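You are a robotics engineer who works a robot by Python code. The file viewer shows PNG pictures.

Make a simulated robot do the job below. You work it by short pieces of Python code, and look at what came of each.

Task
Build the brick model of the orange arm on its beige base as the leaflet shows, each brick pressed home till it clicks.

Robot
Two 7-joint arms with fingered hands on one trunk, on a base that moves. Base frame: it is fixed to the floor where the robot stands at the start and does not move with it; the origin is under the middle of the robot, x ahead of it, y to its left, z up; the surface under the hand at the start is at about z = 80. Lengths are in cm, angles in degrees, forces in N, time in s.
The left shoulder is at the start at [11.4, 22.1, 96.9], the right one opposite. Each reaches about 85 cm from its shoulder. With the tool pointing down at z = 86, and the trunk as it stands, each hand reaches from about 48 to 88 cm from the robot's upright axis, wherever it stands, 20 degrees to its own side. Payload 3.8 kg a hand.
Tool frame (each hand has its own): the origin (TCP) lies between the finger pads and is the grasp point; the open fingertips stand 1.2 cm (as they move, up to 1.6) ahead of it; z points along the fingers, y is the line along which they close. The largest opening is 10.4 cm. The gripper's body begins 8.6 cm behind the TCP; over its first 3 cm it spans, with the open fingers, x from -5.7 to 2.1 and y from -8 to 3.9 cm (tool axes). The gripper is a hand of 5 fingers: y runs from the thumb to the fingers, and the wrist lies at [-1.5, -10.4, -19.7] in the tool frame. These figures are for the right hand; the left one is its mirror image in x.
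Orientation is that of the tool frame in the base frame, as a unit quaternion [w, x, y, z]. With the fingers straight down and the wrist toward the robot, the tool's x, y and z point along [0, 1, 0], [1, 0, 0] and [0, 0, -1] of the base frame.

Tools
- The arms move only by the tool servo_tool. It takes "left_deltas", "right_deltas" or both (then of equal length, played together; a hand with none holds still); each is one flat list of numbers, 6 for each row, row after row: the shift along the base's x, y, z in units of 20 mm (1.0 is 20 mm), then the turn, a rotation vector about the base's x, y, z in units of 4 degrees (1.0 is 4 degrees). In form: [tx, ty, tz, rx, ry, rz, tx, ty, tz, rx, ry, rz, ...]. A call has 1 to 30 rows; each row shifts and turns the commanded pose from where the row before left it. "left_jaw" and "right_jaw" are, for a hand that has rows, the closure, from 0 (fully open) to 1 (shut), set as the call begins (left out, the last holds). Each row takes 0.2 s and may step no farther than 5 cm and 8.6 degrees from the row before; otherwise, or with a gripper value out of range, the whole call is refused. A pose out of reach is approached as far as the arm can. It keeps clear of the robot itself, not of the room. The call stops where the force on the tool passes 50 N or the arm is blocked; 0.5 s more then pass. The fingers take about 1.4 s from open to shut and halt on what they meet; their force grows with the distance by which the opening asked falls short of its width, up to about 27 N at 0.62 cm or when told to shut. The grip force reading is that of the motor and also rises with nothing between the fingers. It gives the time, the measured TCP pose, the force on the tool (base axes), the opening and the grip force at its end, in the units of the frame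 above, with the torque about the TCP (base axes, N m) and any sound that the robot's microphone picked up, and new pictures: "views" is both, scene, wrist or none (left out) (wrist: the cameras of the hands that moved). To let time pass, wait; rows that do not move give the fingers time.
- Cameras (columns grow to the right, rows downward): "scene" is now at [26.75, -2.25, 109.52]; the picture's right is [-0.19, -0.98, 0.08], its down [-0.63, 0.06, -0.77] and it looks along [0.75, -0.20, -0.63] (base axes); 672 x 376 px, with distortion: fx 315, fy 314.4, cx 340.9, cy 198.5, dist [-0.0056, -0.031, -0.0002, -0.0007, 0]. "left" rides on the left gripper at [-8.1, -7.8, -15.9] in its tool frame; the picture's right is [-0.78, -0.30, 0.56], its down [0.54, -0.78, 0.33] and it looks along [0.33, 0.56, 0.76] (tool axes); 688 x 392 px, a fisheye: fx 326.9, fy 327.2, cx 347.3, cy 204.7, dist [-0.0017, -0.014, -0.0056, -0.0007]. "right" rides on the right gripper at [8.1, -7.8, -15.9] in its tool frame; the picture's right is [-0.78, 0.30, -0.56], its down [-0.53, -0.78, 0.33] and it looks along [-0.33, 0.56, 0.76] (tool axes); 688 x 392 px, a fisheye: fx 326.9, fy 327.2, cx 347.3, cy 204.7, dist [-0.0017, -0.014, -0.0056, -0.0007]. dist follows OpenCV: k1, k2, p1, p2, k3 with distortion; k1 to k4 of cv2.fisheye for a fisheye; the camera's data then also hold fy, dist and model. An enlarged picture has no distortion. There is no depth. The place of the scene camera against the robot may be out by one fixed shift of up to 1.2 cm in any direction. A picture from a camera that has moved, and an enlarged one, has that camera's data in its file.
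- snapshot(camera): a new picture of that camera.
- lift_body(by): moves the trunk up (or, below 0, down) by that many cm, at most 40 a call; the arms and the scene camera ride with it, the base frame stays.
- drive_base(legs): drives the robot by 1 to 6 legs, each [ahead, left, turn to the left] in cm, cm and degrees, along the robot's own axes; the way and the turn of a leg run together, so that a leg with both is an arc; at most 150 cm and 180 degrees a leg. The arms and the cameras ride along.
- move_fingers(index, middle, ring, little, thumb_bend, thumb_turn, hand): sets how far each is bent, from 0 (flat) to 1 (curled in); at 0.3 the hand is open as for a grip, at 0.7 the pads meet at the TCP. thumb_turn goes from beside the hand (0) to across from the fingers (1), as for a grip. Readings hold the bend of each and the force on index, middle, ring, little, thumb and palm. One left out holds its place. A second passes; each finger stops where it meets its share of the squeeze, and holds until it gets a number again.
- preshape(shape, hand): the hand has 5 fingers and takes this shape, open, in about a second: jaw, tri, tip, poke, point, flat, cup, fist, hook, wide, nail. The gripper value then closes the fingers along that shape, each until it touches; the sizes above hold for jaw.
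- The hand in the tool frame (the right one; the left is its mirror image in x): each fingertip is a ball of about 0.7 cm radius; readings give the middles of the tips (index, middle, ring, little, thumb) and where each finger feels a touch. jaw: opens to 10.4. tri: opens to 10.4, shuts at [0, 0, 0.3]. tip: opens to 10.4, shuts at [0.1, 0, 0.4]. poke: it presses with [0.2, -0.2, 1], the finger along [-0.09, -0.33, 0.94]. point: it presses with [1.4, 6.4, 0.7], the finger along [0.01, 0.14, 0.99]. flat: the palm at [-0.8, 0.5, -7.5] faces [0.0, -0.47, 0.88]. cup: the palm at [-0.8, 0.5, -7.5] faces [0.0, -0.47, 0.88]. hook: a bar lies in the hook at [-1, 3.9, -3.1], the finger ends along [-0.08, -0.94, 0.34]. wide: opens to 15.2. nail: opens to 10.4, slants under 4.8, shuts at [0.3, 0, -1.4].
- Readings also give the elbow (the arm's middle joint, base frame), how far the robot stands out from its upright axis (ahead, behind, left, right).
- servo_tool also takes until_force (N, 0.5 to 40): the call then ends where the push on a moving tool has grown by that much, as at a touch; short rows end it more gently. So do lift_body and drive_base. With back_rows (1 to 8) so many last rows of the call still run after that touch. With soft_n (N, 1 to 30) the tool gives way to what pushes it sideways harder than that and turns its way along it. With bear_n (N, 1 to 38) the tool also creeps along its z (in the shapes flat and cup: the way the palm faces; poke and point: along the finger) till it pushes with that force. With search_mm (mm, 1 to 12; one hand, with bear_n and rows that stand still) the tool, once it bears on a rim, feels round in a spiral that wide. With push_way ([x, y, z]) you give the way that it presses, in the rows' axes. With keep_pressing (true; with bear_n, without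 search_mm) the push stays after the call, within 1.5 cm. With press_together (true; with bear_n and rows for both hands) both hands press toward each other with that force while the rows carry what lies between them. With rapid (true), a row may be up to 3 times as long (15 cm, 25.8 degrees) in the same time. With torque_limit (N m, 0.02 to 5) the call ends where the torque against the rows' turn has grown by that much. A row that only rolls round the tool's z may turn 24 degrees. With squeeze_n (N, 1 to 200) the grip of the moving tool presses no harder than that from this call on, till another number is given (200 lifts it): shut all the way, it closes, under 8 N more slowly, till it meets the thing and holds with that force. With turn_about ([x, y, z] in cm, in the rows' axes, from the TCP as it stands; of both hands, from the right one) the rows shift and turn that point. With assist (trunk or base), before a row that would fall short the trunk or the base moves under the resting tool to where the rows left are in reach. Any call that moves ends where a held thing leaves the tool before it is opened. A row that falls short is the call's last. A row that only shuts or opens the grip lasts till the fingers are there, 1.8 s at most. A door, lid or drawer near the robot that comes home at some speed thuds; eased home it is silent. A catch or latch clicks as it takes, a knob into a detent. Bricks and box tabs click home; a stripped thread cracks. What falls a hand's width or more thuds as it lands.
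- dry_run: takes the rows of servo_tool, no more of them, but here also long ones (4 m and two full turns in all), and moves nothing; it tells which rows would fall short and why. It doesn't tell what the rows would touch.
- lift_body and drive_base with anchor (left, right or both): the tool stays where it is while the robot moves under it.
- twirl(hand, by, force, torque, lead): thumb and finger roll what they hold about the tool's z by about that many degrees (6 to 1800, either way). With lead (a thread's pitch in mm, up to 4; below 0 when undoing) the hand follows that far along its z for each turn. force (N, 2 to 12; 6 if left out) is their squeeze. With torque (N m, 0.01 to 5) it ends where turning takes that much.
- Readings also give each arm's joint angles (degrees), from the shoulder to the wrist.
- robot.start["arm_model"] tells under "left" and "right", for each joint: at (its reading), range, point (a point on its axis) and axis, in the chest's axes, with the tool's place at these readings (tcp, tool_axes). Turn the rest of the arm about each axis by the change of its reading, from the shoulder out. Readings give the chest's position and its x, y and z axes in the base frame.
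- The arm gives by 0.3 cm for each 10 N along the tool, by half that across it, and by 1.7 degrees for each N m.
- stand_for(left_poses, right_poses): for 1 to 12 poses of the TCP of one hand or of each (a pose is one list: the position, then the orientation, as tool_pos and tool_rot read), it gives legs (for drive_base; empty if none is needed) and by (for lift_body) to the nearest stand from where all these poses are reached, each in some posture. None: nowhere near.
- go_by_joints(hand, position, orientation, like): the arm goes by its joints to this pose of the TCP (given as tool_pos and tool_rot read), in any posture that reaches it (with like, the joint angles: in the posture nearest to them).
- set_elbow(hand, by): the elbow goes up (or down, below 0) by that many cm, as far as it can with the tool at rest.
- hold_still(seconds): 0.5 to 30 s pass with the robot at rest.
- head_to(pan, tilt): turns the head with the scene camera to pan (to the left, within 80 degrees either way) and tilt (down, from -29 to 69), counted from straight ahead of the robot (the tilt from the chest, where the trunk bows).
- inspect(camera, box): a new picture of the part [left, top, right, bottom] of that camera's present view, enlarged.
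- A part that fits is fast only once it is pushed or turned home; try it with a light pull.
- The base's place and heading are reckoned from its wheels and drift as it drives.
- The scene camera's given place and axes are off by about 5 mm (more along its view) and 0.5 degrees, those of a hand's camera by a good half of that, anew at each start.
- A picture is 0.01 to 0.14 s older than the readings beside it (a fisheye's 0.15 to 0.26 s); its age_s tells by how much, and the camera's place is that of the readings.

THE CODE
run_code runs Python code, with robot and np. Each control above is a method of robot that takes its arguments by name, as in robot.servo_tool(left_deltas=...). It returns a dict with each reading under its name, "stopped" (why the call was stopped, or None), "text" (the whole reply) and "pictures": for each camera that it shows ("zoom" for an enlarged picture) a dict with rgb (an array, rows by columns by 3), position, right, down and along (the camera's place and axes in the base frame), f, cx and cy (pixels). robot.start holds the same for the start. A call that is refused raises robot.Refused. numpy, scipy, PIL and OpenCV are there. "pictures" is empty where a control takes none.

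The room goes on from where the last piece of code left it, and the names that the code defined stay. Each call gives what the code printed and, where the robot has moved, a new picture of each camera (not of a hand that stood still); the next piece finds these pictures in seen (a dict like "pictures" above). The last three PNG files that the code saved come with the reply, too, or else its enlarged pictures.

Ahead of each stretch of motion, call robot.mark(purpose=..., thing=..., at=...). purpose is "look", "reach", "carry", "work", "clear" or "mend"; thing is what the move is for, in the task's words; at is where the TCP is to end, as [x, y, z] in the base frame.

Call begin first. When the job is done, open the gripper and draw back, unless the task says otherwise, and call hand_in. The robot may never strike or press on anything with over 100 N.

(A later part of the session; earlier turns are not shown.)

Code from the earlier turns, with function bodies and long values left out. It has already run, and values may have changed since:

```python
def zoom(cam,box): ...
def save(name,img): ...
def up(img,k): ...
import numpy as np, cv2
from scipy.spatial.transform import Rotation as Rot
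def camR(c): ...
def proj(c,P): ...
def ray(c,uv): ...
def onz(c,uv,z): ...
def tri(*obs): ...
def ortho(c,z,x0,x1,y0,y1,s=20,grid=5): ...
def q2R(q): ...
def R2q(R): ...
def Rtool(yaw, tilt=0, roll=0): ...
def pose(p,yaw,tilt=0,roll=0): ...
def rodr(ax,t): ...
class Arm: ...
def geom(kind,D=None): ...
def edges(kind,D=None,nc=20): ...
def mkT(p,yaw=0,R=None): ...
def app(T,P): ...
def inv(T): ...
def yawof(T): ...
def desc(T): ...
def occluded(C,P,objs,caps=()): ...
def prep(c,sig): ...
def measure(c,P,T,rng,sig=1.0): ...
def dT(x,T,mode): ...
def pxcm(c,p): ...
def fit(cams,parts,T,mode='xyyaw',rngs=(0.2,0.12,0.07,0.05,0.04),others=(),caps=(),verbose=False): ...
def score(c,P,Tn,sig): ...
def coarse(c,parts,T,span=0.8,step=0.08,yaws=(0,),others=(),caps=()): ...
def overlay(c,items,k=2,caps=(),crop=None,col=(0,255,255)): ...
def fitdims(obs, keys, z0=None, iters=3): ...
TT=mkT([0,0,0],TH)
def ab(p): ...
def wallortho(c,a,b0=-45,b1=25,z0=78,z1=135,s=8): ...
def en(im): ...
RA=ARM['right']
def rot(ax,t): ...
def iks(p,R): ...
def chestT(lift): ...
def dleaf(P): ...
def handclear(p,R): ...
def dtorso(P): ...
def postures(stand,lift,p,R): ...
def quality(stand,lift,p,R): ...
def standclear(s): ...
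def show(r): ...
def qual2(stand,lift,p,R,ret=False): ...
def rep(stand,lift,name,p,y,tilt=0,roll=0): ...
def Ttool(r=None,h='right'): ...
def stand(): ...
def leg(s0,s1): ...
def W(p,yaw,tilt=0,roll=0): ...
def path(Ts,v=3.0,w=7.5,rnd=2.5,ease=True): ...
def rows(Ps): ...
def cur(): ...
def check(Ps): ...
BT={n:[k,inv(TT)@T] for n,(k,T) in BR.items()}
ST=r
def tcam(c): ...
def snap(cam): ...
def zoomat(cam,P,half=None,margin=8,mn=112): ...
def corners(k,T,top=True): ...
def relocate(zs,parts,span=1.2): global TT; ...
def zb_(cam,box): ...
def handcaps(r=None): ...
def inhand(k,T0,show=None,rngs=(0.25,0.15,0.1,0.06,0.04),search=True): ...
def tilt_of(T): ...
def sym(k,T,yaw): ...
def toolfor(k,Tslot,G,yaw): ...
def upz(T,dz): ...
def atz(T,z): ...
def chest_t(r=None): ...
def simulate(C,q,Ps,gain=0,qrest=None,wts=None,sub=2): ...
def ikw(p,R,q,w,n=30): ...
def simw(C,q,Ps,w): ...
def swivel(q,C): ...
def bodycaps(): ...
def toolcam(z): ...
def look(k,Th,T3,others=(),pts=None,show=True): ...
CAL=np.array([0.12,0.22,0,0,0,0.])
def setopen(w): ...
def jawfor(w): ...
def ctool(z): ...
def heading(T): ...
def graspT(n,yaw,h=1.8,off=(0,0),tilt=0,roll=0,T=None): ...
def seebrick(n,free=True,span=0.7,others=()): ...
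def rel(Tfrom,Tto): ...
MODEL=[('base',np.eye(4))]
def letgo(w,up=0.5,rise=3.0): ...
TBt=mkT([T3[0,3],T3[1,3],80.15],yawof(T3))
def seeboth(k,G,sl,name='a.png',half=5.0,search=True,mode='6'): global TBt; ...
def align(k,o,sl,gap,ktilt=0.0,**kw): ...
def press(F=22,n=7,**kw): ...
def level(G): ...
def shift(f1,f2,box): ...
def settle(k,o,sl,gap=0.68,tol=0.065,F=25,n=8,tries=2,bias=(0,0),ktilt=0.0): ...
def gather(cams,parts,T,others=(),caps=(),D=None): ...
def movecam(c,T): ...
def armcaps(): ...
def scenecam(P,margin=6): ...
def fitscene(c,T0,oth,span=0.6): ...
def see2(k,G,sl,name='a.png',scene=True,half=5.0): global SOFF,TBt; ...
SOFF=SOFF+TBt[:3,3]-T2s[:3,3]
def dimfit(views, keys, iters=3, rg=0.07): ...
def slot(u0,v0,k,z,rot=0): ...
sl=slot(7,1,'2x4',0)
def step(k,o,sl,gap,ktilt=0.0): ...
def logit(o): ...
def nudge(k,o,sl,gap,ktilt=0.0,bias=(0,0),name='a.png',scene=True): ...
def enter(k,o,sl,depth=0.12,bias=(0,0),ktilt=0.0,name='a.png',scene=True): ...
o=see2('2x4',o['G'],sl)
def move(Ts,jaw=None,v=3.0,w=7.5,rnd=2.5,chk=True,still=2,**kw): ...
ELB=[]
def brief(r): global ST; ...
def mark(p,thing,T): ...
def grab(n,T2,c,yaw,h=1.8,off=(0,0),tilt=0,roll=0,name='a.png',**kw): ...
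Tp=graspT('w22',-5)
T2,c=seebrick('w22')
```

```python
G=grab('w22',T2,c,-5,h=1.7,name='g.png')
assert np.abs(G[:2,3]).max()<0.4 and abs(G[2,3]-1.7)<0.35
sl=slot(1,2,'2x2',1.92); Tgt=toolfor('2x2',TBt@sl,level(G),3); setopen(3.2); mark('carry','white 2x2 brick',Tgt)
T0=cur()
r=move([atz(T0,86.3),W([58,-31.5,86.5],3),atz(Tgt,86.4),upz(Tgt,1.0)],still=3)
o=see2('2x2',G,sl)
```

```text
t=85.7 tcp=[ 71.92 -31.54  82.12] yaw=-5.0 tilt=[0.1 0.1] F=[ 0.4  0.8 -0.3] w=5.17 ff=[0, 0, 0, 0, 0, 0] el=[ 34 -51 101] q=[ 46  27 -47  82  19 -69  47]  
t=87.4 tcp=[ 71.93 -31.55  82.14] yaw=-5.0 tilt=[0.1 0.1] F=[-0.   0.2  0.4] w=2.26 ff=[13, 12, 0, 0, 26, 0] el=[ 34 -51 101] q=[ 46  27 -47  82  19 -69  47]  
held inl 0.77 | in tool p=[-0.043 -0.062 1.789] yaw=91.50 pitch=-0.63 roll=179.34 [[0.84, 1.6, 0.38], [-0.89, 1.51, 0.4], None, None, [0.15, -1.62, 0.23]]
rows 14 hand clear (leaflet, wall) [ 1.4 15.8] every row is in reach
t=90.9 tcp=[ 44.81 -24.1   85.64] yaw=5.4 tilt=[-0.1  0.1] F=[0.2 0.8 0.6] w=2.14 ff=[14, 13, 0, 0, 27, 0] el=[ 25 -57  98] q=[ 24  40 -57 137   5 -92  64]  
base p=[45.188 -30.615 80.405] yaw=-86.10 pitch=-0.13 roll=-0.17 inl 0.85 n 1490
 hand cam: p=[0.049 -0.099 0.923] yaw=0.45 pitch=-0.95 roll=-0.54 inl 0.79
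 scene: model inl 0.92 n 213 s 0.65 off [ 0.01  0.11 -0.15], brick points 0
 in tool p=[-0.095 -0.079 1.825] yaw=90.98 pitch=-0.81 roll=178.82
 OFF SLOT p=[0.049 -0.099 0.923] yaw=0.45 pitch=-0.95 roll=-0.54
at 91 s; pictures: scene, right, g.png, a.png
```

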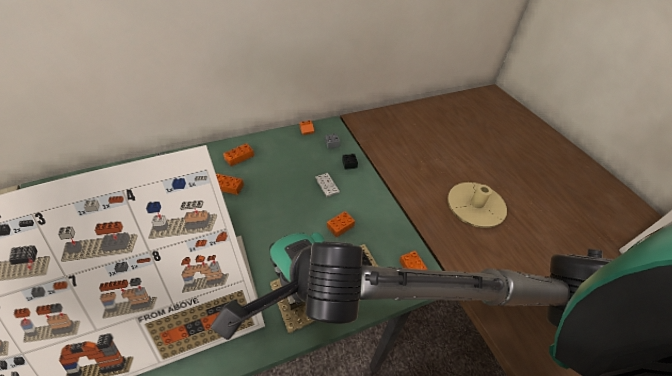

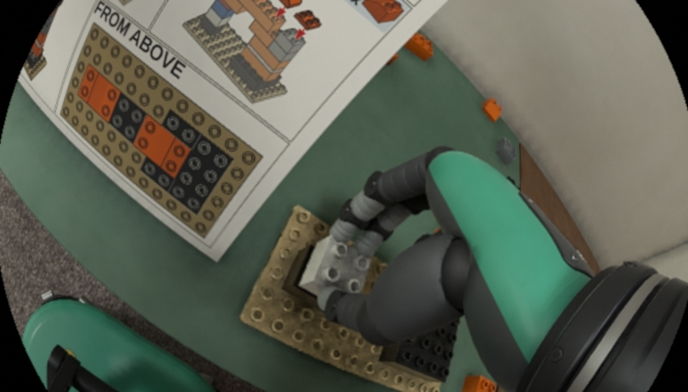

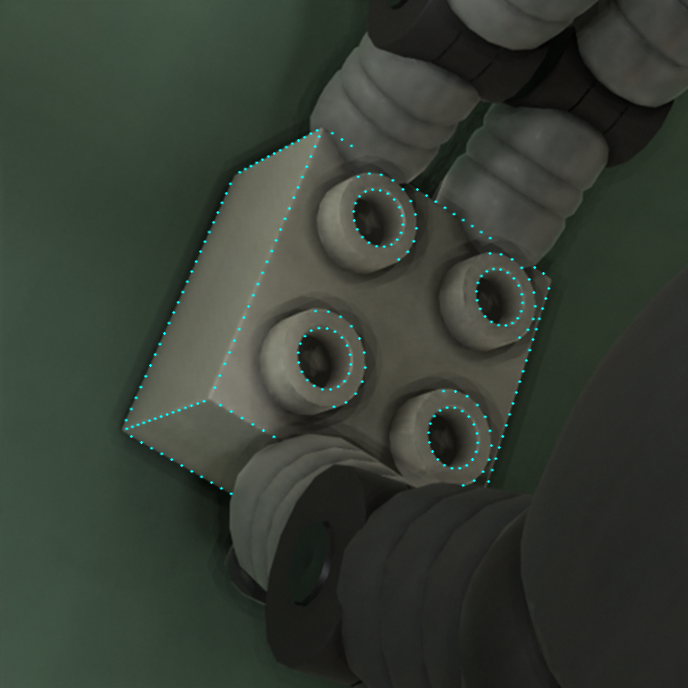

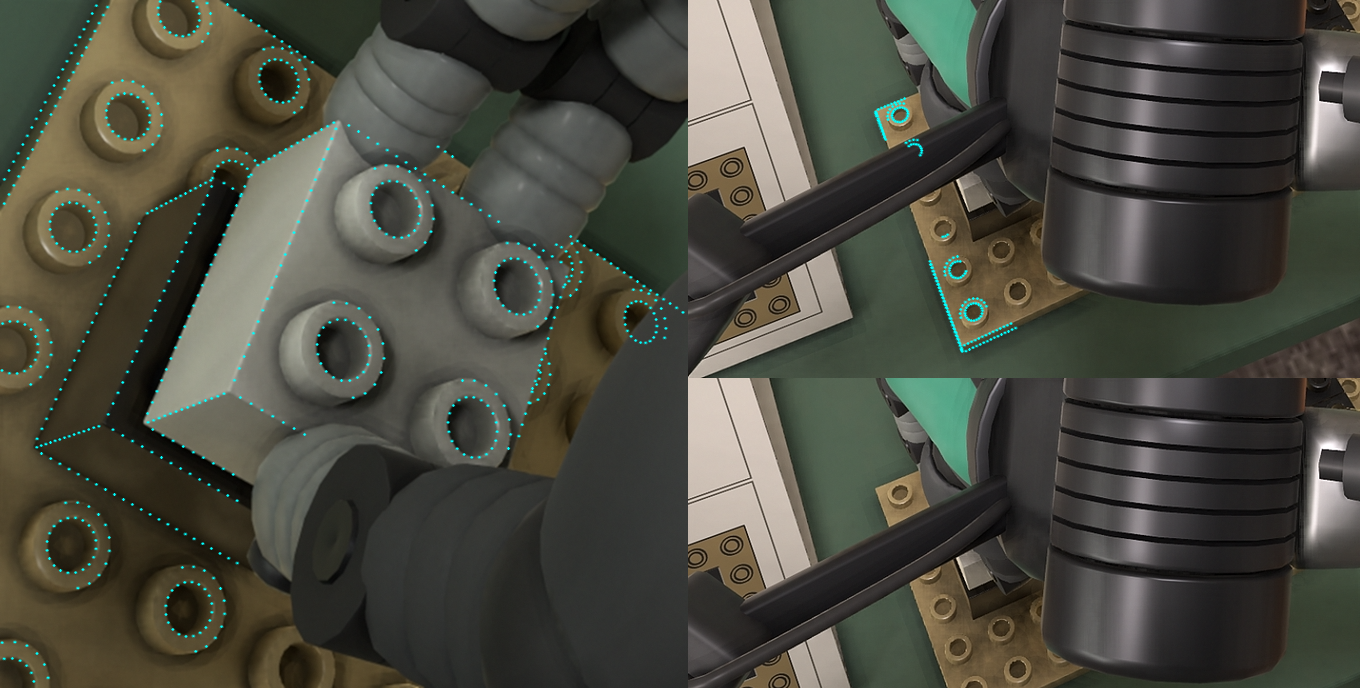

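```python
def finish(k,o,sl,F=25,n=8,ktilt=0.7,scene=True,thing='',bias=(0,0)):
    mark('work',thing,upz(cur(),-o['E'][2,3]))
    E=o['E']; L=geom(k)['L']
    if np.abs(E[:2,3]).max()>0.3 or abs(yawof(E))>1.5 or E[2,3]>1.5:
        o=nudge(k,o,sl,0.62,ktilt=ktilt,bias=bias,scene=scene)
    o=enter(k,o,sl,ktilt=ktilt,scene=scene,bias=bias); E=o['E']
    if np.abs(E[:2,3]).max()<0.06 and abs(np.radians(yawof(E)))*L<0.04 and E[2,3]<0.42:
        r=press(F,n); o=see2(k,o['G'],sl,scene=scene); o['click']='click' in r['text']
    else: print('NOT PRESSED'); o['click']=False
    return o
o=finish('2x2',o,sl,F=22,n=7,scene=False,thing='white 2x2 brick')
```

```text
t=92.2 tcp=[ 44.97 -24.24  85.13] yaw=4.9 tilt=[-0.4  0.7] F=[-0.1  1.1  2.7] w=2.14 ff=[14, 13, 0, 0, 27, 0] el=[ 24 -57  98] q=[ 23  40 -57 136   4 -91  65]  
base p=[45.347 -30.590 80.292] yaw=-86.09 pitch=-0.06 roll=-0.11 inl 0.83 n 1543
 hand cam: p=[-0.001 -0.002 0.314] yaw=-0.07 pitch=0.10 roll=-0.30 inl 0.80
 in tool p=[-0.094 -0.082 1.800] yaw=91.11 pitch=-0.89 roll=179.33
 OFF SLOT p=[-0.001 -0.002 0.314] yaw=-0.07 pitch=0.10 roll=-0.30
t=93.8 tcp=[ 45.   -24.14  84.51] yaw=4.8 tilt=[-0.9  0.9] F=[-1.8 -2.  20.8] w=2.31 ff=[15, 14, 0, 0, 31, 0] el=[ 24 -57  97] q=[ 23  40 -57 135   3 -89  65]  ['heard: click']
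base p=[45.334 -30.687 80.194] yaw=-86.14 pitch=-0.14 roll=-0.24 inl 0.83 n 1383
 hand cam: p=[0.012 0.007 -0.042] yaw=0.03 pitch=0.28 roll=0.05 inl 0.83
 in tool p=[-0.142 -0.138 1.644] yaw=91.02 pitch=-1.11 roll=179.22
 OFF SLOT p=[0.012 0.007 -0.042] yaw=0.03 pitch=0.28 roll=0.05
at 94 s; pictures: scene, right, a.png
```

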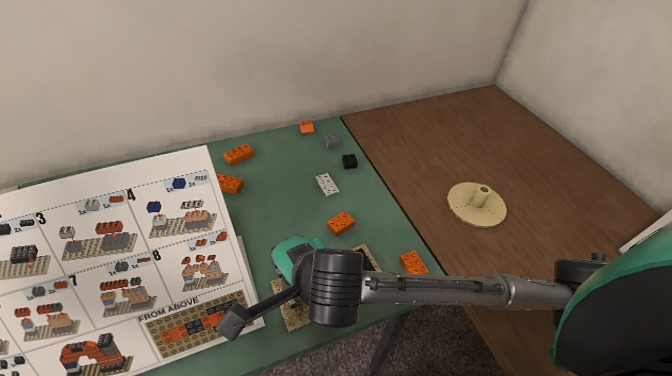

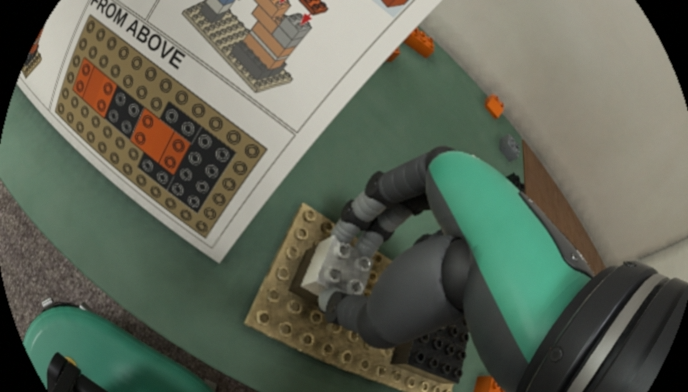

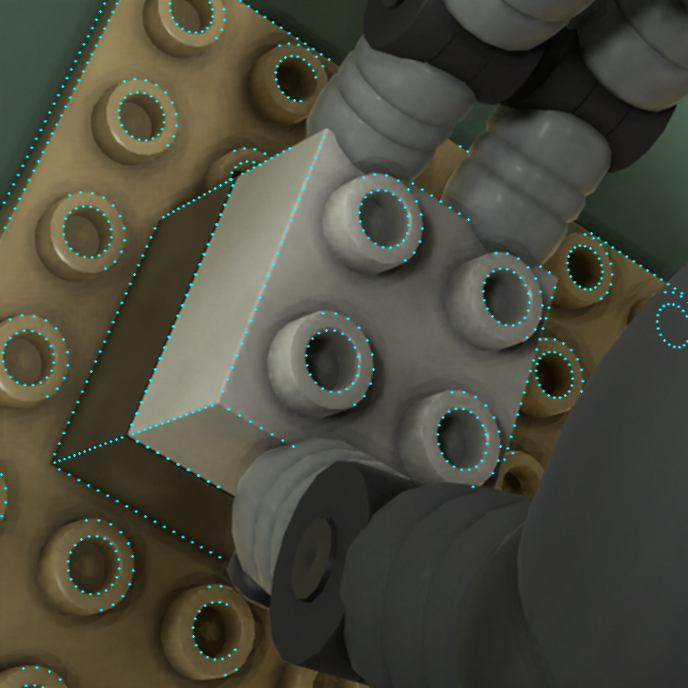

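```python
MODEL.append(('2x2',slot(1,2,'2x2',1.90)))
mark('clear','white 2x2 brick',upz(cur(),3)); r=letgo(4.8,up=1.0,rise=2.8)
for n in BT: BT[n][1][2,3]=80.3
Tp=graspT('o24A',54); setopen(8.4); mark('reach','orange 2x4 brick',Tp)
r=move([W([50,-29,87.5],20),W([65,-28,87.5],54),atz(Tp,87.5),atz(Tp,85.6)],jaw=jawfor(8.4))
T2,c=seebrick('o24A'); save('a.png',overlay(c,[('2x4',T2)],k=1))
```

```text
t=95.3 tcp=[ 44.84 -24.1   87.22] yaw=4.8 tilt=[-0.3  0.6] F=[-0.6  1.2 -0.2] w=4.77 ff=[0, 0, 0, 0, 0, 0] el=[ 25 -57  98] q=[ 24  39 -55 138   6 -95  63]  
rows 15 hand clear (leaflet, wall) [ 2.4 10.8] every row is in reach
t=99.0 tcp=[ 75.74 -17.75  85.78] yaw=54.3 tilt=[-0.1  0.1] F=[0.5 0.3 0.2] w=8.60 ff=[0, 0, 0, 0, 0, 0] el=[ 41 -41 108] q=[ 66   8 -51  43  64 -57 -31]  
o24A seen: score 0.58 p=[75.786 -17.356 80.207] yaw=53.96 pitch=0.00 roll=0.00 inl 0.89 n 504 | from map [ 0.11  0.3  -0.09] -0.1 | in tool [0.11 0.27 5.33]
at 99 s; pictures: scene, right, a.png
```

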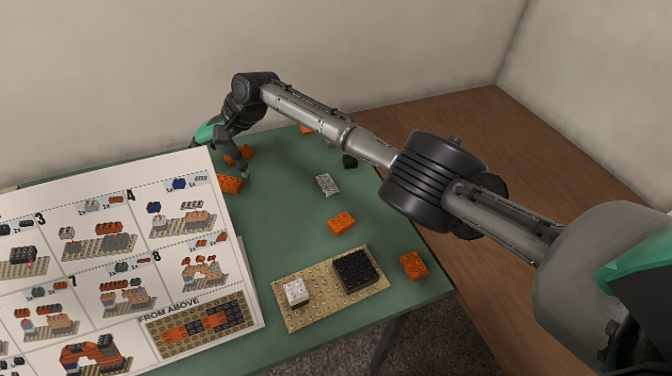

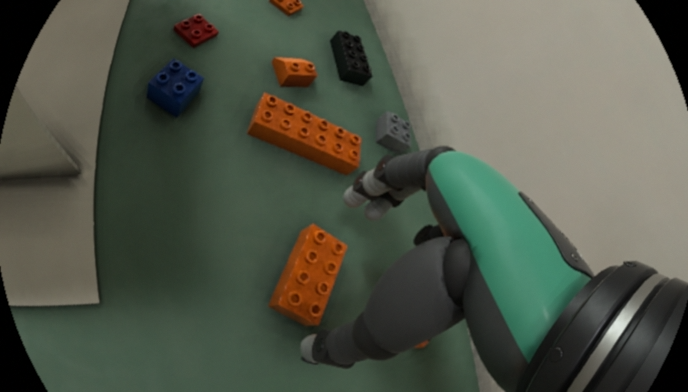

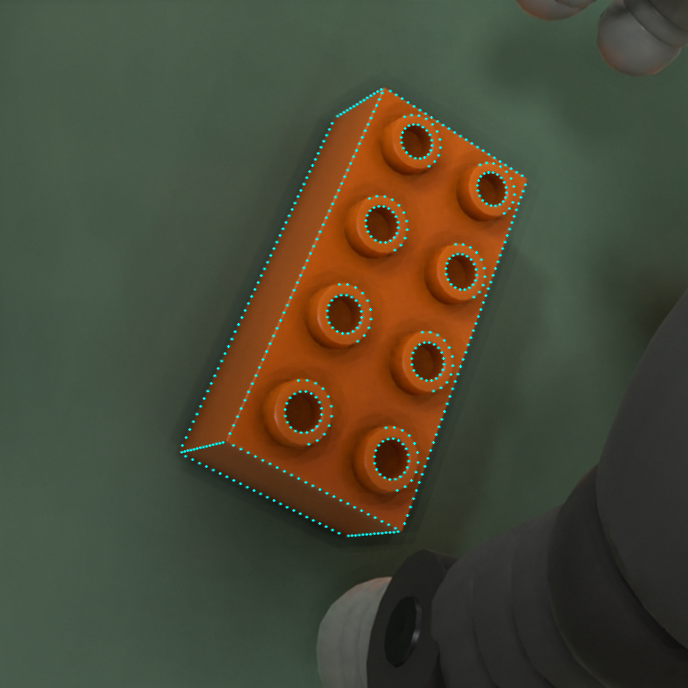

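```python
NEW={}
for n in ('b22','rp','slB','o26','k24C','g22B'):
    Tx,cx=seebrick(n,others=[BT[m] for m in ('b22','rp','slB','o26','k24C','g22B') if m!=n]); NEW[n]=Tx
G=grab('o24A',T2,c,54,h=1.7,name=None)
assert np.abs(G[:2,3]).max()<0.4 and abs(G[2,3]-1.7)<0.35
sl=slot(7,2,'2x4',1.90); Tgt=toolfor('2x4',TBt@sl,level(G),93); setopen(6.4); mark('carry','orange 2x4 brick',Tgt)
T0=cur()
r=move([atz(T0,86.3),W([66,-28,86.8],70),atz(Tgt,86.8),upz(Tgt,1.0)],still=3)
o=see2('2x4',G,sl)
```

```text
b22 seen: score 0.50 p=[66.881 -2.519 80.175] yaw=-33.96 pitch=0.00 roll=0.00 inl 0.93 n 307 | from map [-0.08  0.26 -0.12] -0.2 | in tool [16.    7.14  5.43]
rp seen: score 0.56 p=[68.369 5.107 80.249] yaw=-45.73 pitch=0.00 roll=0.00 inl 0.89 n 272 | from map [-0.05  0.17 -0.05] -0.3 | in tool [19.23 14.2   5.39]
slB seen: score 0.61 p=[77.920 1.528 80.151] yaw=-79.57 pitch=0.00 roll=0.00 inl 0.79 n 263 | from map [ 0.16  0.29 -0.15] -0.2 | in tool [ 9.38 16.86  5.46]
o26 seen: score 0.64 p=[77.970 -6.007 80.200] yaw=-20.60 pitch=0.00 roll=0.00 inl 0.96 n 685 | from map [ 0.13  0.27 -0.1 ] 0.0 | in tool [ 4.95 10.76  5.38]
k24C seen: score 0.59 p=[85.655 5.388 80.096] yaw=-90.93 pitch=0.00 roll=0.00 inl 0.76 n 477 | from map [ 0.25  0.38 -0.2 ] -0.2 | in tool [ 5.34 24.5   5.51]
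g22B seen: score 0.53 p=[88.490 -4.404 80.260] yaw=-20.49 pitch=0.00 roll=0.00 inl 0.81 n 245 | from map [ 0.06  0.23 -0.04] -0.2 | in tool [-2.67 18.19  5.31]
t=100.0 tcp=[ 75.72 -17.52  82.2 ] yaw=53.8 tilt=[-0.1  0.1] F=[-0.2  0.2  0.7] w=8.60 ff=[0, 0, 0, 0, 0, 0] el=[ 41 -39 107] q=[ 66   4 -50  35  65 -53 -36]  
t=102.1 tcp=[ 75.74 -17.5   82.19] yaw=53.8 tilt=[-0.1  0.1] F=[ 0.2 -0.3  0.5] w=5.25 ff=[13, 13, 0, 0, 26, 0] el=[ 41 -39 107] q=[ 66   4 -50  35  65 -53 -36]  
held inl 0.84 | in tool p=[0.012 -0.124 1.714] yaw=90.33 pitch=-0.01 roll=179.44 [[0.9, 2.97, 0.38], [-0.75, 2.94, 0.31], None, None, [0.01, -3.29, 0.31]]
rows 16 hand clear (leaflet, wall) [ 3.3 10.7] every row is in reach
t=106.1 tcp=[ 45.75 -35.26  85.41] yaw=94.2 tilt=[0.1 0.1] F=[-0.3 -0.   0.4] w=5.06 ff=[14, 14, 0, 0, 27, 0] el=[ 23 -66 108] q=[ 27  67 -40 118  94 -64 -58]  
base p=[45.111 -30.768 80.218] yaw=-85.85 pitch=-0.10 roll=0.10 inl 0.85 n 1968
 hand cam: p=[-0.121 0.161 0.761] yaw=-0.22 pitch=-0.35 roll=0.28 inl 0.90
 scene: model inl 0.91 n 2106 s 0.58 off [-0.09  0.04 -0.1 ], brick points 423 both inl 0.91
 in tool p=[0.048 -0.177 1.703] yaw=90.28 pitch=-0.38 roll=179.48
 OFF SLOT p=[-0.128 0.167 0.755] yaw=-0.15 pitch=-0.25 roll=0.35
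at 106 s; pictures: scene, right, a.png
```

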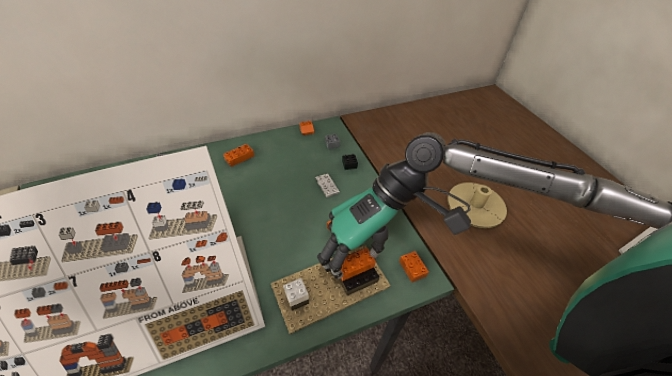

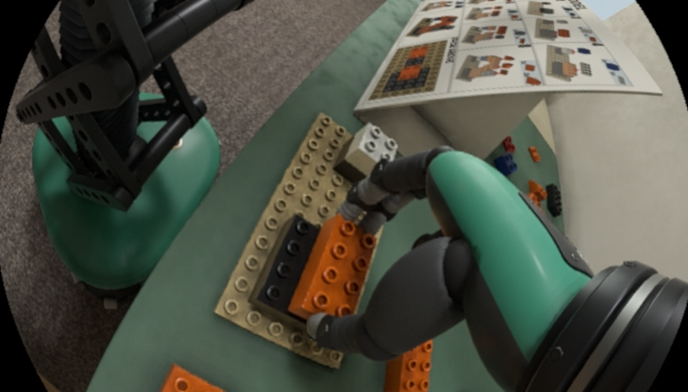

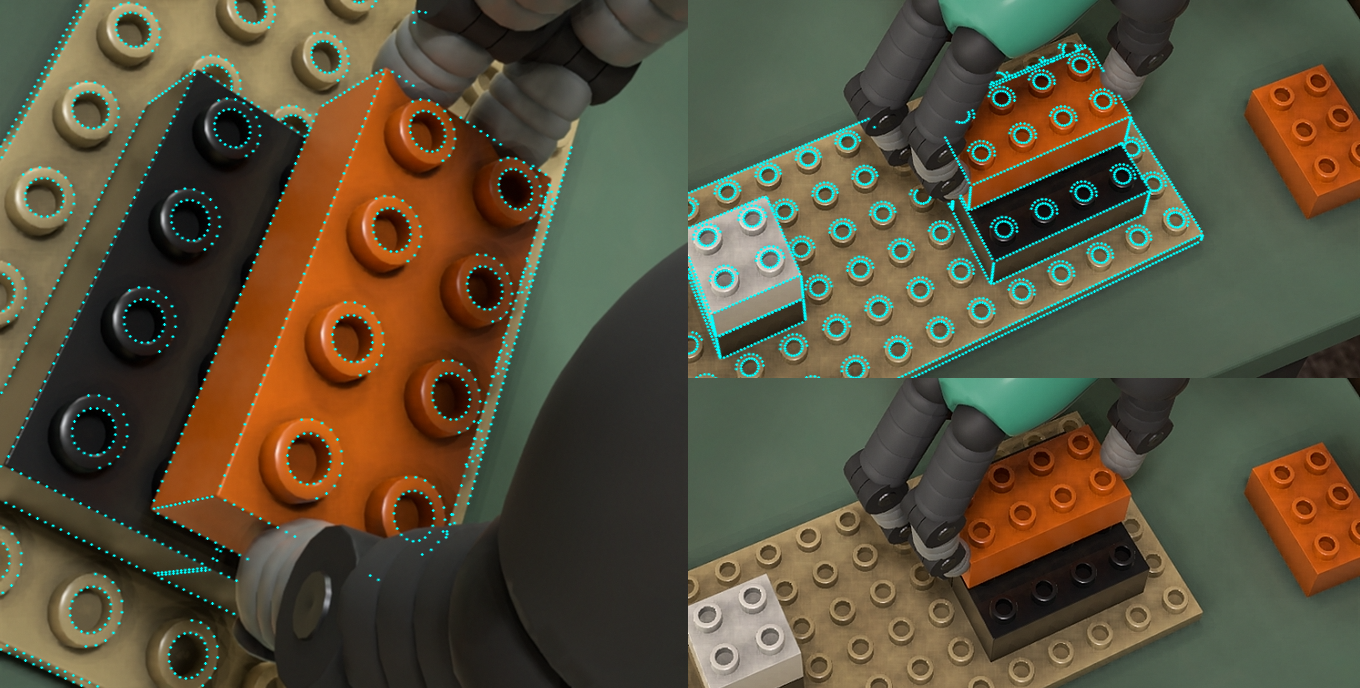

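```python
o=finish('2x4',o,sl,F=25,n=7,thing='orange 2x4 brick')
```

```text
t=107.4 tcp=[ 45.62 -35.45  84.84] yaw=94.2 tilt=[0.1 0.1] F=[-1.1  0.   4. ] w=5.06 ff=[13, 14, 0, 0, 27, 0] el=[ 22 -66 108] q=[ 26  67 -40 118  94 -64 -59]  
base p=[45.307 -30.755 80.348] yaw=-85.94 pitch=-0.12 roll=0.22 inl 0.84 n 1982
 hand cam: p=[0.042 -0.017 0.403] yaw=-0.22 pitch=-0.50 roll=0.13 inl 0.92
 scene: model inl 0.92 n 2034 s 0.59 off [0.18 0.07 0.1 ], brick points 403 both inl 0.94
 in tool p=[0.046 -0.177 1.680] yaw=90.21 pitch=-0.32 roll=179.57
 OFF SLOT p=[0.007 0.012 0.353] yaw=-0.05 pitch=-0.21 roll=0.23
t=109.0 tcp=[ 45.6  -35.42  84.44] yaw=94.2 tilt=[-0.1 -0.4] F=[-0.6 -2.3 25.5] w=5.06 ff=[13, 14, 0, 0, 28, 0] el=[ 23 -66 108] q=[ 26  66 -40 117  93 -63 -59]  ['heard: click']
base p=[45.242 -30.752 80.345] yaw=-85.93 pitch=-0.19 roll=0.18 inl 0.85 n 1961
 hand cam: p=[0.041 -0.013 0.061] yaw=-0.23 pitch=-0.40 roll=0.13 inl 0.91
 scene: model inl 0.93 n 1952 s 0.59 off [-0.01  0.03  0.02], brick points 363 both inl 0.94
 in tool p=[0.068 -0.237 1.548] yaw=90.19 pitch=-0.33 roll=179.90
 OFF SLOT p=[0.006 0.013 0.012] yaw=-0.06 pitch=-0.12 roll=0.20
at 109 s; pictures: scene, right, a.png
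```

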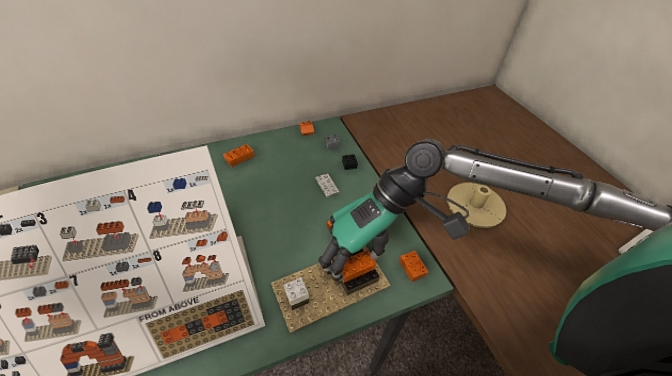

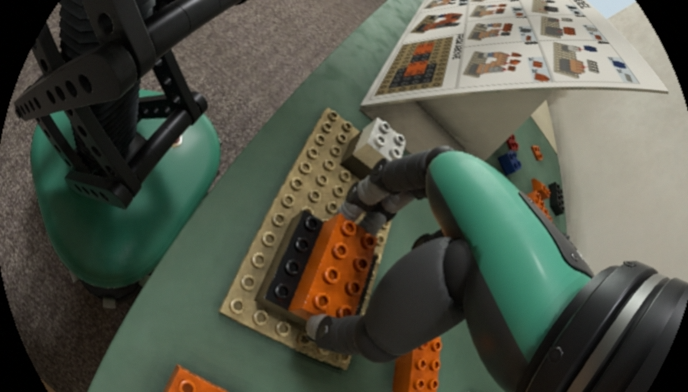

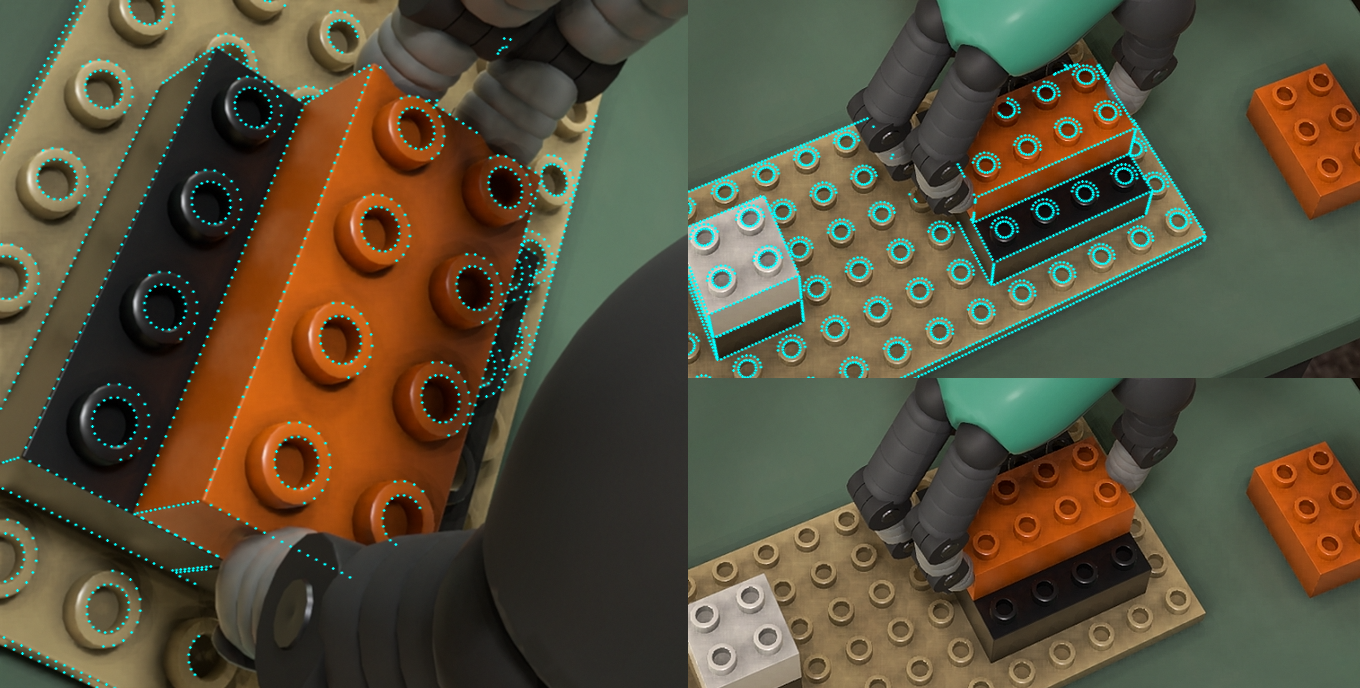

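```python
MODEL.append(('2x4',slot(7,2,'2x4',1.91)))
for n,T in NEW.items(): BT[n][1]=atz(T,80.3)
for n in ('wp','o24B','k22B','g22A','slA','o23A','o23B','op'): BT[n][1][:2,3]+=[0.1,0.27]
mark('clear','orange 2x4 brick',upz(cur(),3)); r=letgo(7.9,up=1.2,rise=2.8)
Tp=graspT('wp',4,h=1.1); setopen(8.0); mark('reach','white 2x4 plate',Tp)
r=move([W([52,-37,87.6],70),atz(Tp,87),atz(Tp,84.0)],jaw=jawfor(8.0))
T2,c=seebrick('wp'); save('a.png',overlay(c,[('p2x4',T2)],k=1)); print(ST['right_fingertips'])
```

```text
t=110.5 tcp=[ 45.55 -35.42  87.41] yaw=94.3 tilt=[0.1 0. ] F=[-1.  -0.1 -0.6] w=8.00 ff=[0, 0, 0, 0, 0, 0] el=[ 23 -67 109] q=[ 27  68 -38 120  96 -66 -56]  
rows 16 hand clear (leaflet, wall) [ 9.6 17.8] every row is in reach
t=114.2 tcp=[ 68.37 -38.55  84.07] yaw=4.0 tilt=[0.  0.3] F=[-0.3 -0.7  0. ] w=8.07 ff=[0, 0, 0, 0, 0, 0] el=[ 30 -58 102] q=[ 39  42 -40  94  32 -65  35]  
wp seen: score 0.63 p=[68.470 -38.555 80.432] yaw=4.11 pitch=0.00 roll=0.00 inl 0.97 n 476 | from map [-0.03  0.06  0.13] 0.0 | in tool [-0.02  0.05  3.56]
[[0.88, 4.75, 0.38], [-0.89, 4.76, 0.43], [-2.54, -0.64, -5.56], [-3.54, -0.87, -6.16], [0.02, -4.77, 0.27]]
at 114 s; pictures: scene, right, a.png
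```

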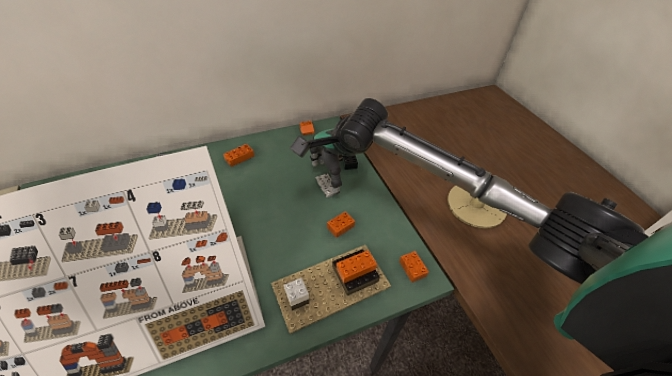

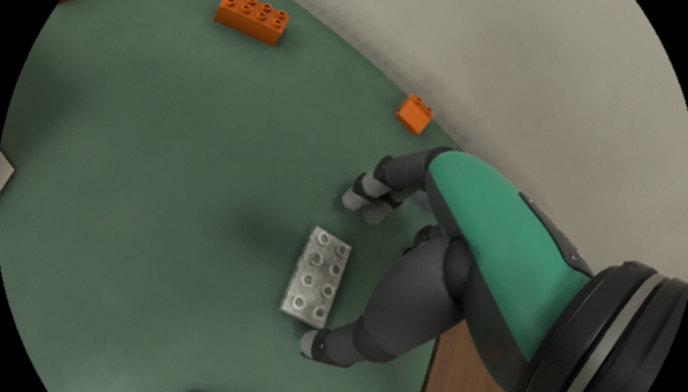

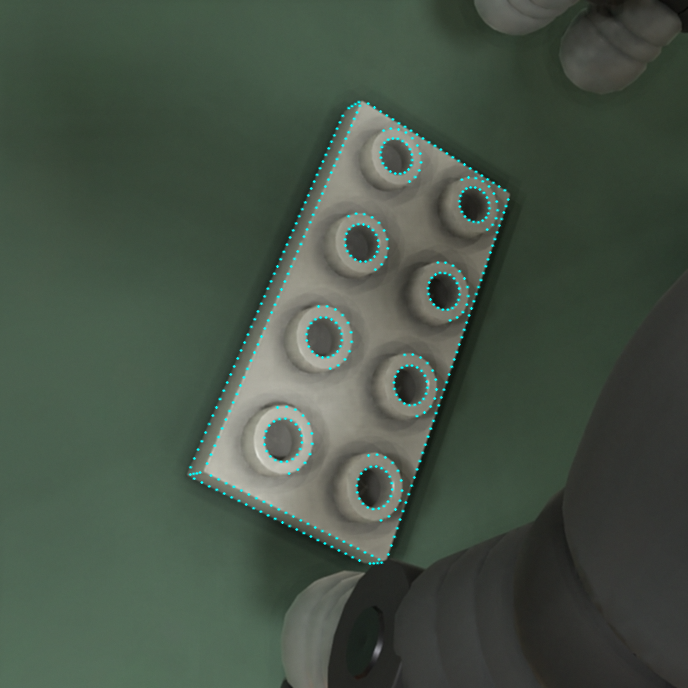

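```python
Tp=graspT('wp',4,h=1.75,T=T2); Ps=path([cur(),rel(ctool(c['raw']),Tp)],v=1.2,rnd=0.5)
R_=rows(Ps)+[0,0,-0.075,0,0,0]*9
r=brief(robot.servo_tool(right_deltas=R_,until_force=2.5,views='none')); print(r['right_finger forces'],r['right_touch'])
T3_,c3=seebrick('wp'); zs=scenecam(corners('p2x4',T2),margin=10); save('a.png',up(zs['rgb'],1.5))
```

```text
t=117.4 tcp=[ 68.63 -38.55  81.09] yaw=4.0 tilt=[-0.3  0.1] F=[-0.3  0.5  2.2] w=8.08 ff=[0, 2, 0, 0, 0, 0] el=[ 30 -58 102] q=[ 38  41 -43  91  30 -60  36] stopped in row 12 (right hand): the force on the tool changed by as much as was asked; the commanded pose now lies on the row's line, as far along as the tool got ["stopped in row 12 (right hand): the force on the tool changed by as much as was asked; the commanded pose now lies on the row's line, as far along as the tool got"]
[0.1, 2.1, 0.1, 0.0, 0.0, 0.0] [None, [-1.25, 4.79, 1.2], None, None, None]
wp seen: score 0.62 p=[68.449 -38.580 80.277] yaw=4.01 pitch=0.00 roll=0.00 inl 0.92 n 465 | from map [-0.05  0.04 -0.02] -0.1 | in tool [-0.04 -0.09  0.78]
at 117 s; pictures: scene, right, a.png
```

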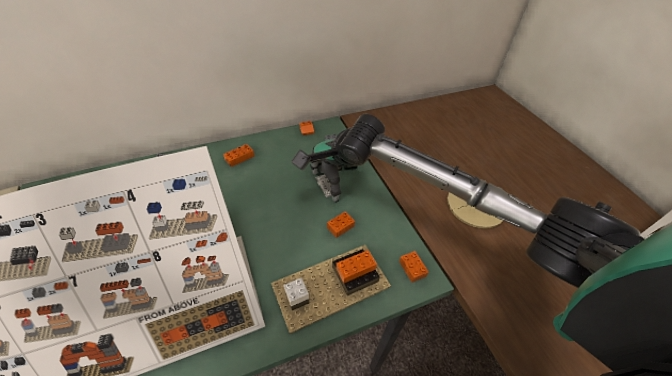

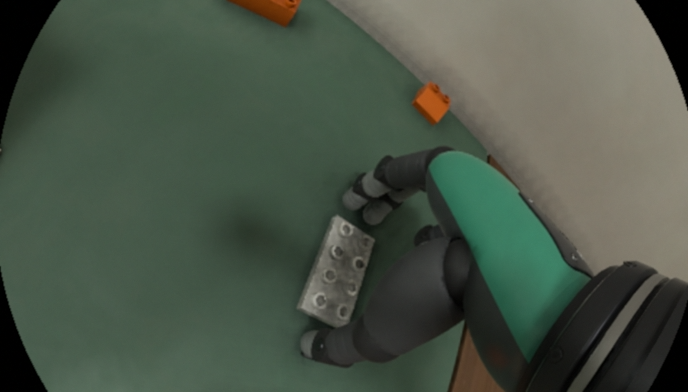

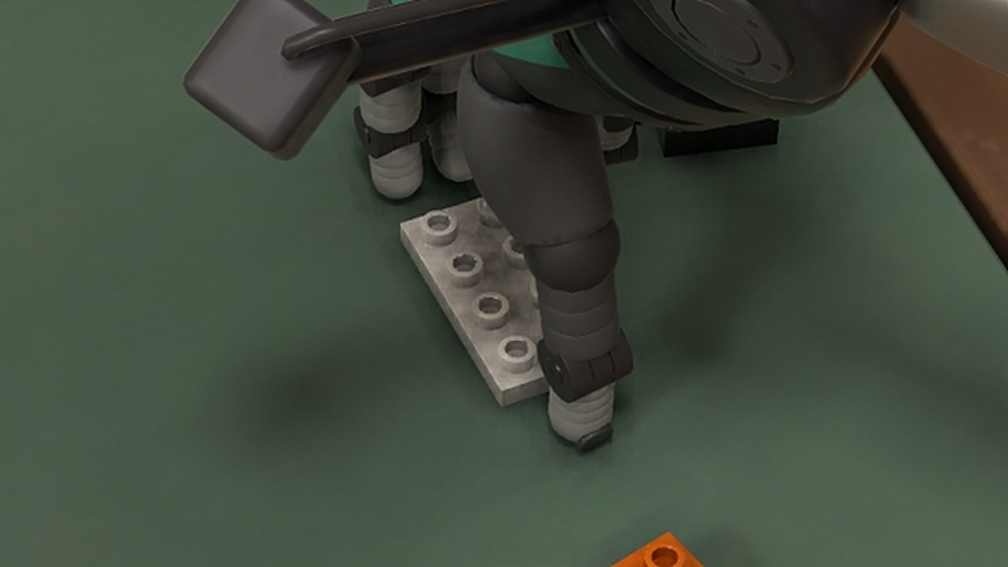

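```python
CAL[2]=0.33
for n in BT: BT[n][1][2,3]=79.97
TBt[2,3]-=0.33; SOFF[2]-=0.33
rv=TT[:3,:3]@cur()[:3,0]*(-0.9)/4
r=brief(robot.servo_tool(right_deltas=[0,0,0]+list(rv)+[0]*6*7,right_jaw=1.0,squeeze_n=14,bear_n=3.5,views='none')); print(r['right_finger forces'],r['right_touch'],r['right_fingertips'])
Th,info,c2=inhand('p2x4',upz(T3_,-0.33)); G=inv(ctool(c2['raw']))@Th; print(desc(Th),info['inl'],desc(G))
save('a.png',overlay(c2,[('p2x4',Th)],k=1,caps=c2['caps']))
```

```text
t=119.4 tcp=[ 68.5  -38.57  81.25] yaw=4.0 tilt=[-0.7 -0. ] F=[-0.8 -0.8  3.7] w=5.79 ff=[1, 3, 0, 0, 6, 0] el=[ 30 -58 102] q=[ 38  41 -43  91  29 -60  36]  
[1.3, 2.8, 0.0, 0.0, 5.6, 0.0] [[0.92, 3.1, 0.58], [-0.86, 3.1, 0.55], None, None, [0.02, -3.36, 0.7]] [[0.93, 3.57, 0.43], [-0.89, 3.51, 0.41], [-2.5, -0.7, -5.88], [-3.49, -0.76, -6.51], [0.04, -3.79, 0.24]]
p=[68.324 -38.539 79.973] yaw=3.40 pitch=0.65 roll=-0.29 0.88 p=[0.033 -0.158 1.093] yaw=90.61 pitch=-1.39 roll=179.89
at 119 s; pictures: scene, right, a.png
```

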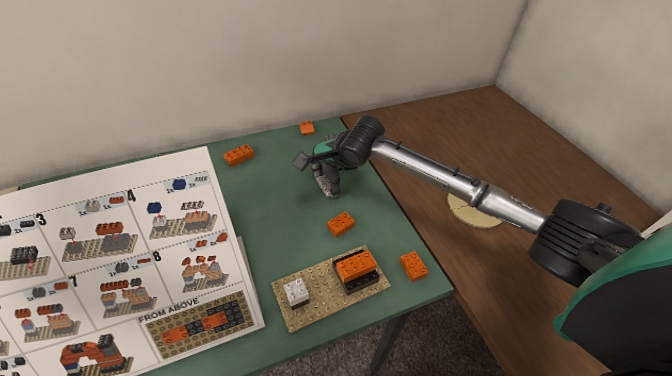

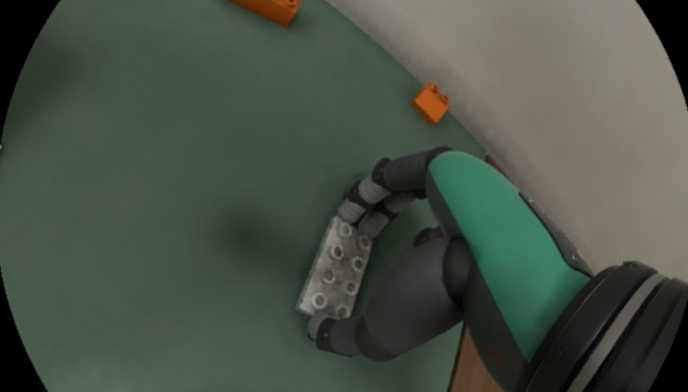

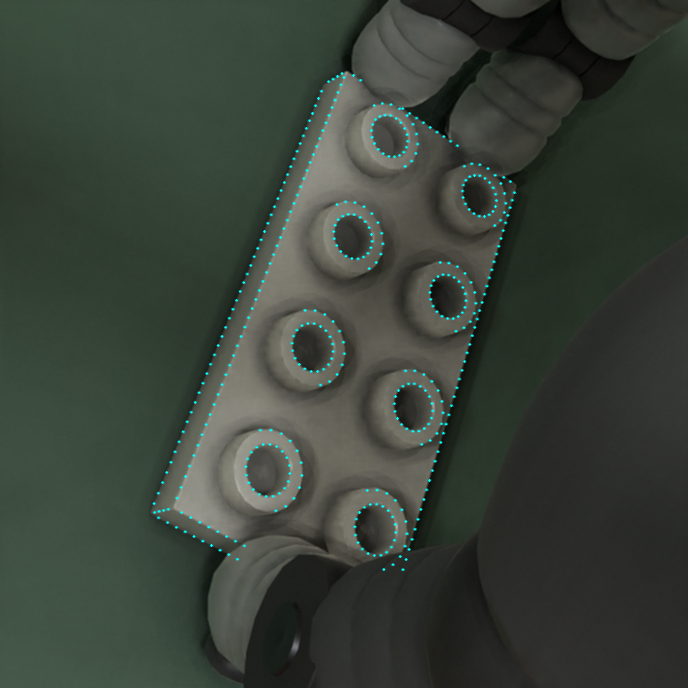

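```python
sl=slot(7,2,'p2x4',3.83); Tgt=toolfor('p2x4',TBt@sl,level(G),93); setopen(6.4); mark('carry','white 2x4 plate',Tgt)
r=brief(robot.servo_tool(right_deltas=[0]*12+[0,0,0.2,0,0,0]+[0,0,0.4,0,0,0]*3,views='none')); print(r['right_finger forces'],r['right_touch'],r['right_fingertips'])
Th,info,c2=inhand('p2x4',cur()@G); G=inv(ctool(c2['raw']))@Th; print(desc(Th),info['inl'],desc(G))
save('a.png',overlay(c2,[('p2x4',Th)],k=1,caps=c2['caps']))
```

```text
t=121.0 tcp=[ 68.56 -38.53  82.63] yaw=4.0 tilt=[-0.7  0. ] F=[0.4 0.3 0.3] w=3.27 ff=[0, 0, 0, 0, 0, 0] el=[ 30 -58 102] q=[ 38  42 -42  93  30 -62  36] stopped in row 6 (right hand): the held thing left the tool; the commanded pose is now the measured one ['stopped in row 6 (right hand): the held thing left the tool; the commanded pose is now the measured one']
Traceback (most recent call last):
  File "code71", line 2, in <module>
    r=brief(robot.servo_tool(right_deltas=[0]*12+[0,0,0.2,0,0,0]+[0,0,0.4,0,0,0]*3,views='none')); print(r['right_finger forces'],r['right_touch'],r['right_fingertips'])
                                                                                                                                  ~^^^^^^^^^^^^^^^
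KeyError: 'right_touch'
at 121 s; pictures: scene, right
```

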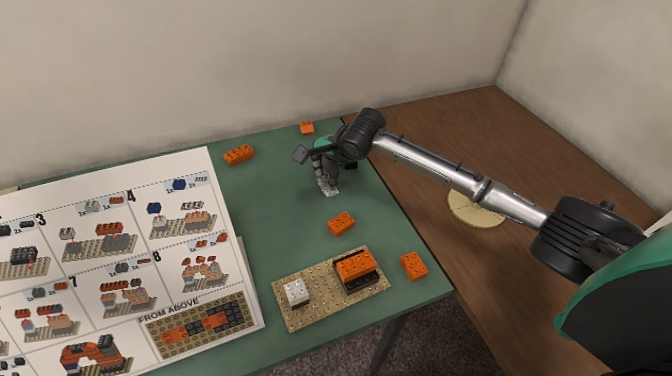

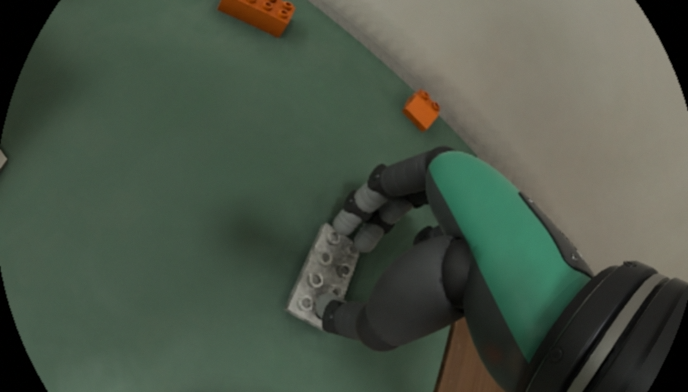

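```python
T2,c=seebrick('wp',span=1.0); BT['wp'][1]=atz(T2,79.97); save('a.png',overlay(c,[('p2x4',T2)],k=1))
data=[e for e in ELB if len(e[0])>8]
def simg(C,q,Ps,gain,qr,w):
    Ci=inv(C); q=np.array(q,float)
    for T in Ps:
        Tc=Ci@T
        if gain:
            pp,RR,P,A=RA.fk(q); J=np.r_[np.cross(A,pp-P).T,20*A.T]; nv=np.linalg.svd(J)[2][-1]
            q=np.clip(q+gain*nv*(nv@(qr-q)),RA.rng[:,0],RA.rng[:,1])
        q,e=ikw(Tc[:3,3],Tc[:3,:3],q,w)
    return q
one=np.ones(7)
for nm,g,qr,w in (('pinv',0,None,one),('w',0,None,np.array([1.5,1.5,1.2,1.2,1,1,1])),('start',0.05,RA.q0,one),('start',0.2,RA.q0,one),('mid',0.05,RA.rng.mean(1),one)):
    print(nm,g,[round(swivel(simg(C,q0,Ps,g,qr,w),C)-swivel(q1,C)) for Ps,q1,q0,C in data])
print('swivel',[(round(swivel(q0,C)),round(swivel(q1,C))) for Ps,q1,q0,C in data])
```

```text
wp seen: score 0.47 p=[68.425 -38.635 79.977] yaw=1.99 pitch=0.00 roll=0.00 inl 0.78 n 361 | from map [-0.08 -0.02  0.01] -2.1 | in tool [ 0.06 -0.27  2.5 ]
pinv 0 [0, 0, -2, 1, -1]
w 0 [-1, -2, 2, 1, -2]
start 0.05 [-12, -14, -11, -4, -12]
start 0.2 [-22, -25, -12, -8, -22]
mid 0.05 [6, 10, 8, 11, 4]
swivel [(-80, -50), (-50, -44), (-44, -48), (-46, -76), (-77, -56)]
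at 122 s; pictures: a.png
```

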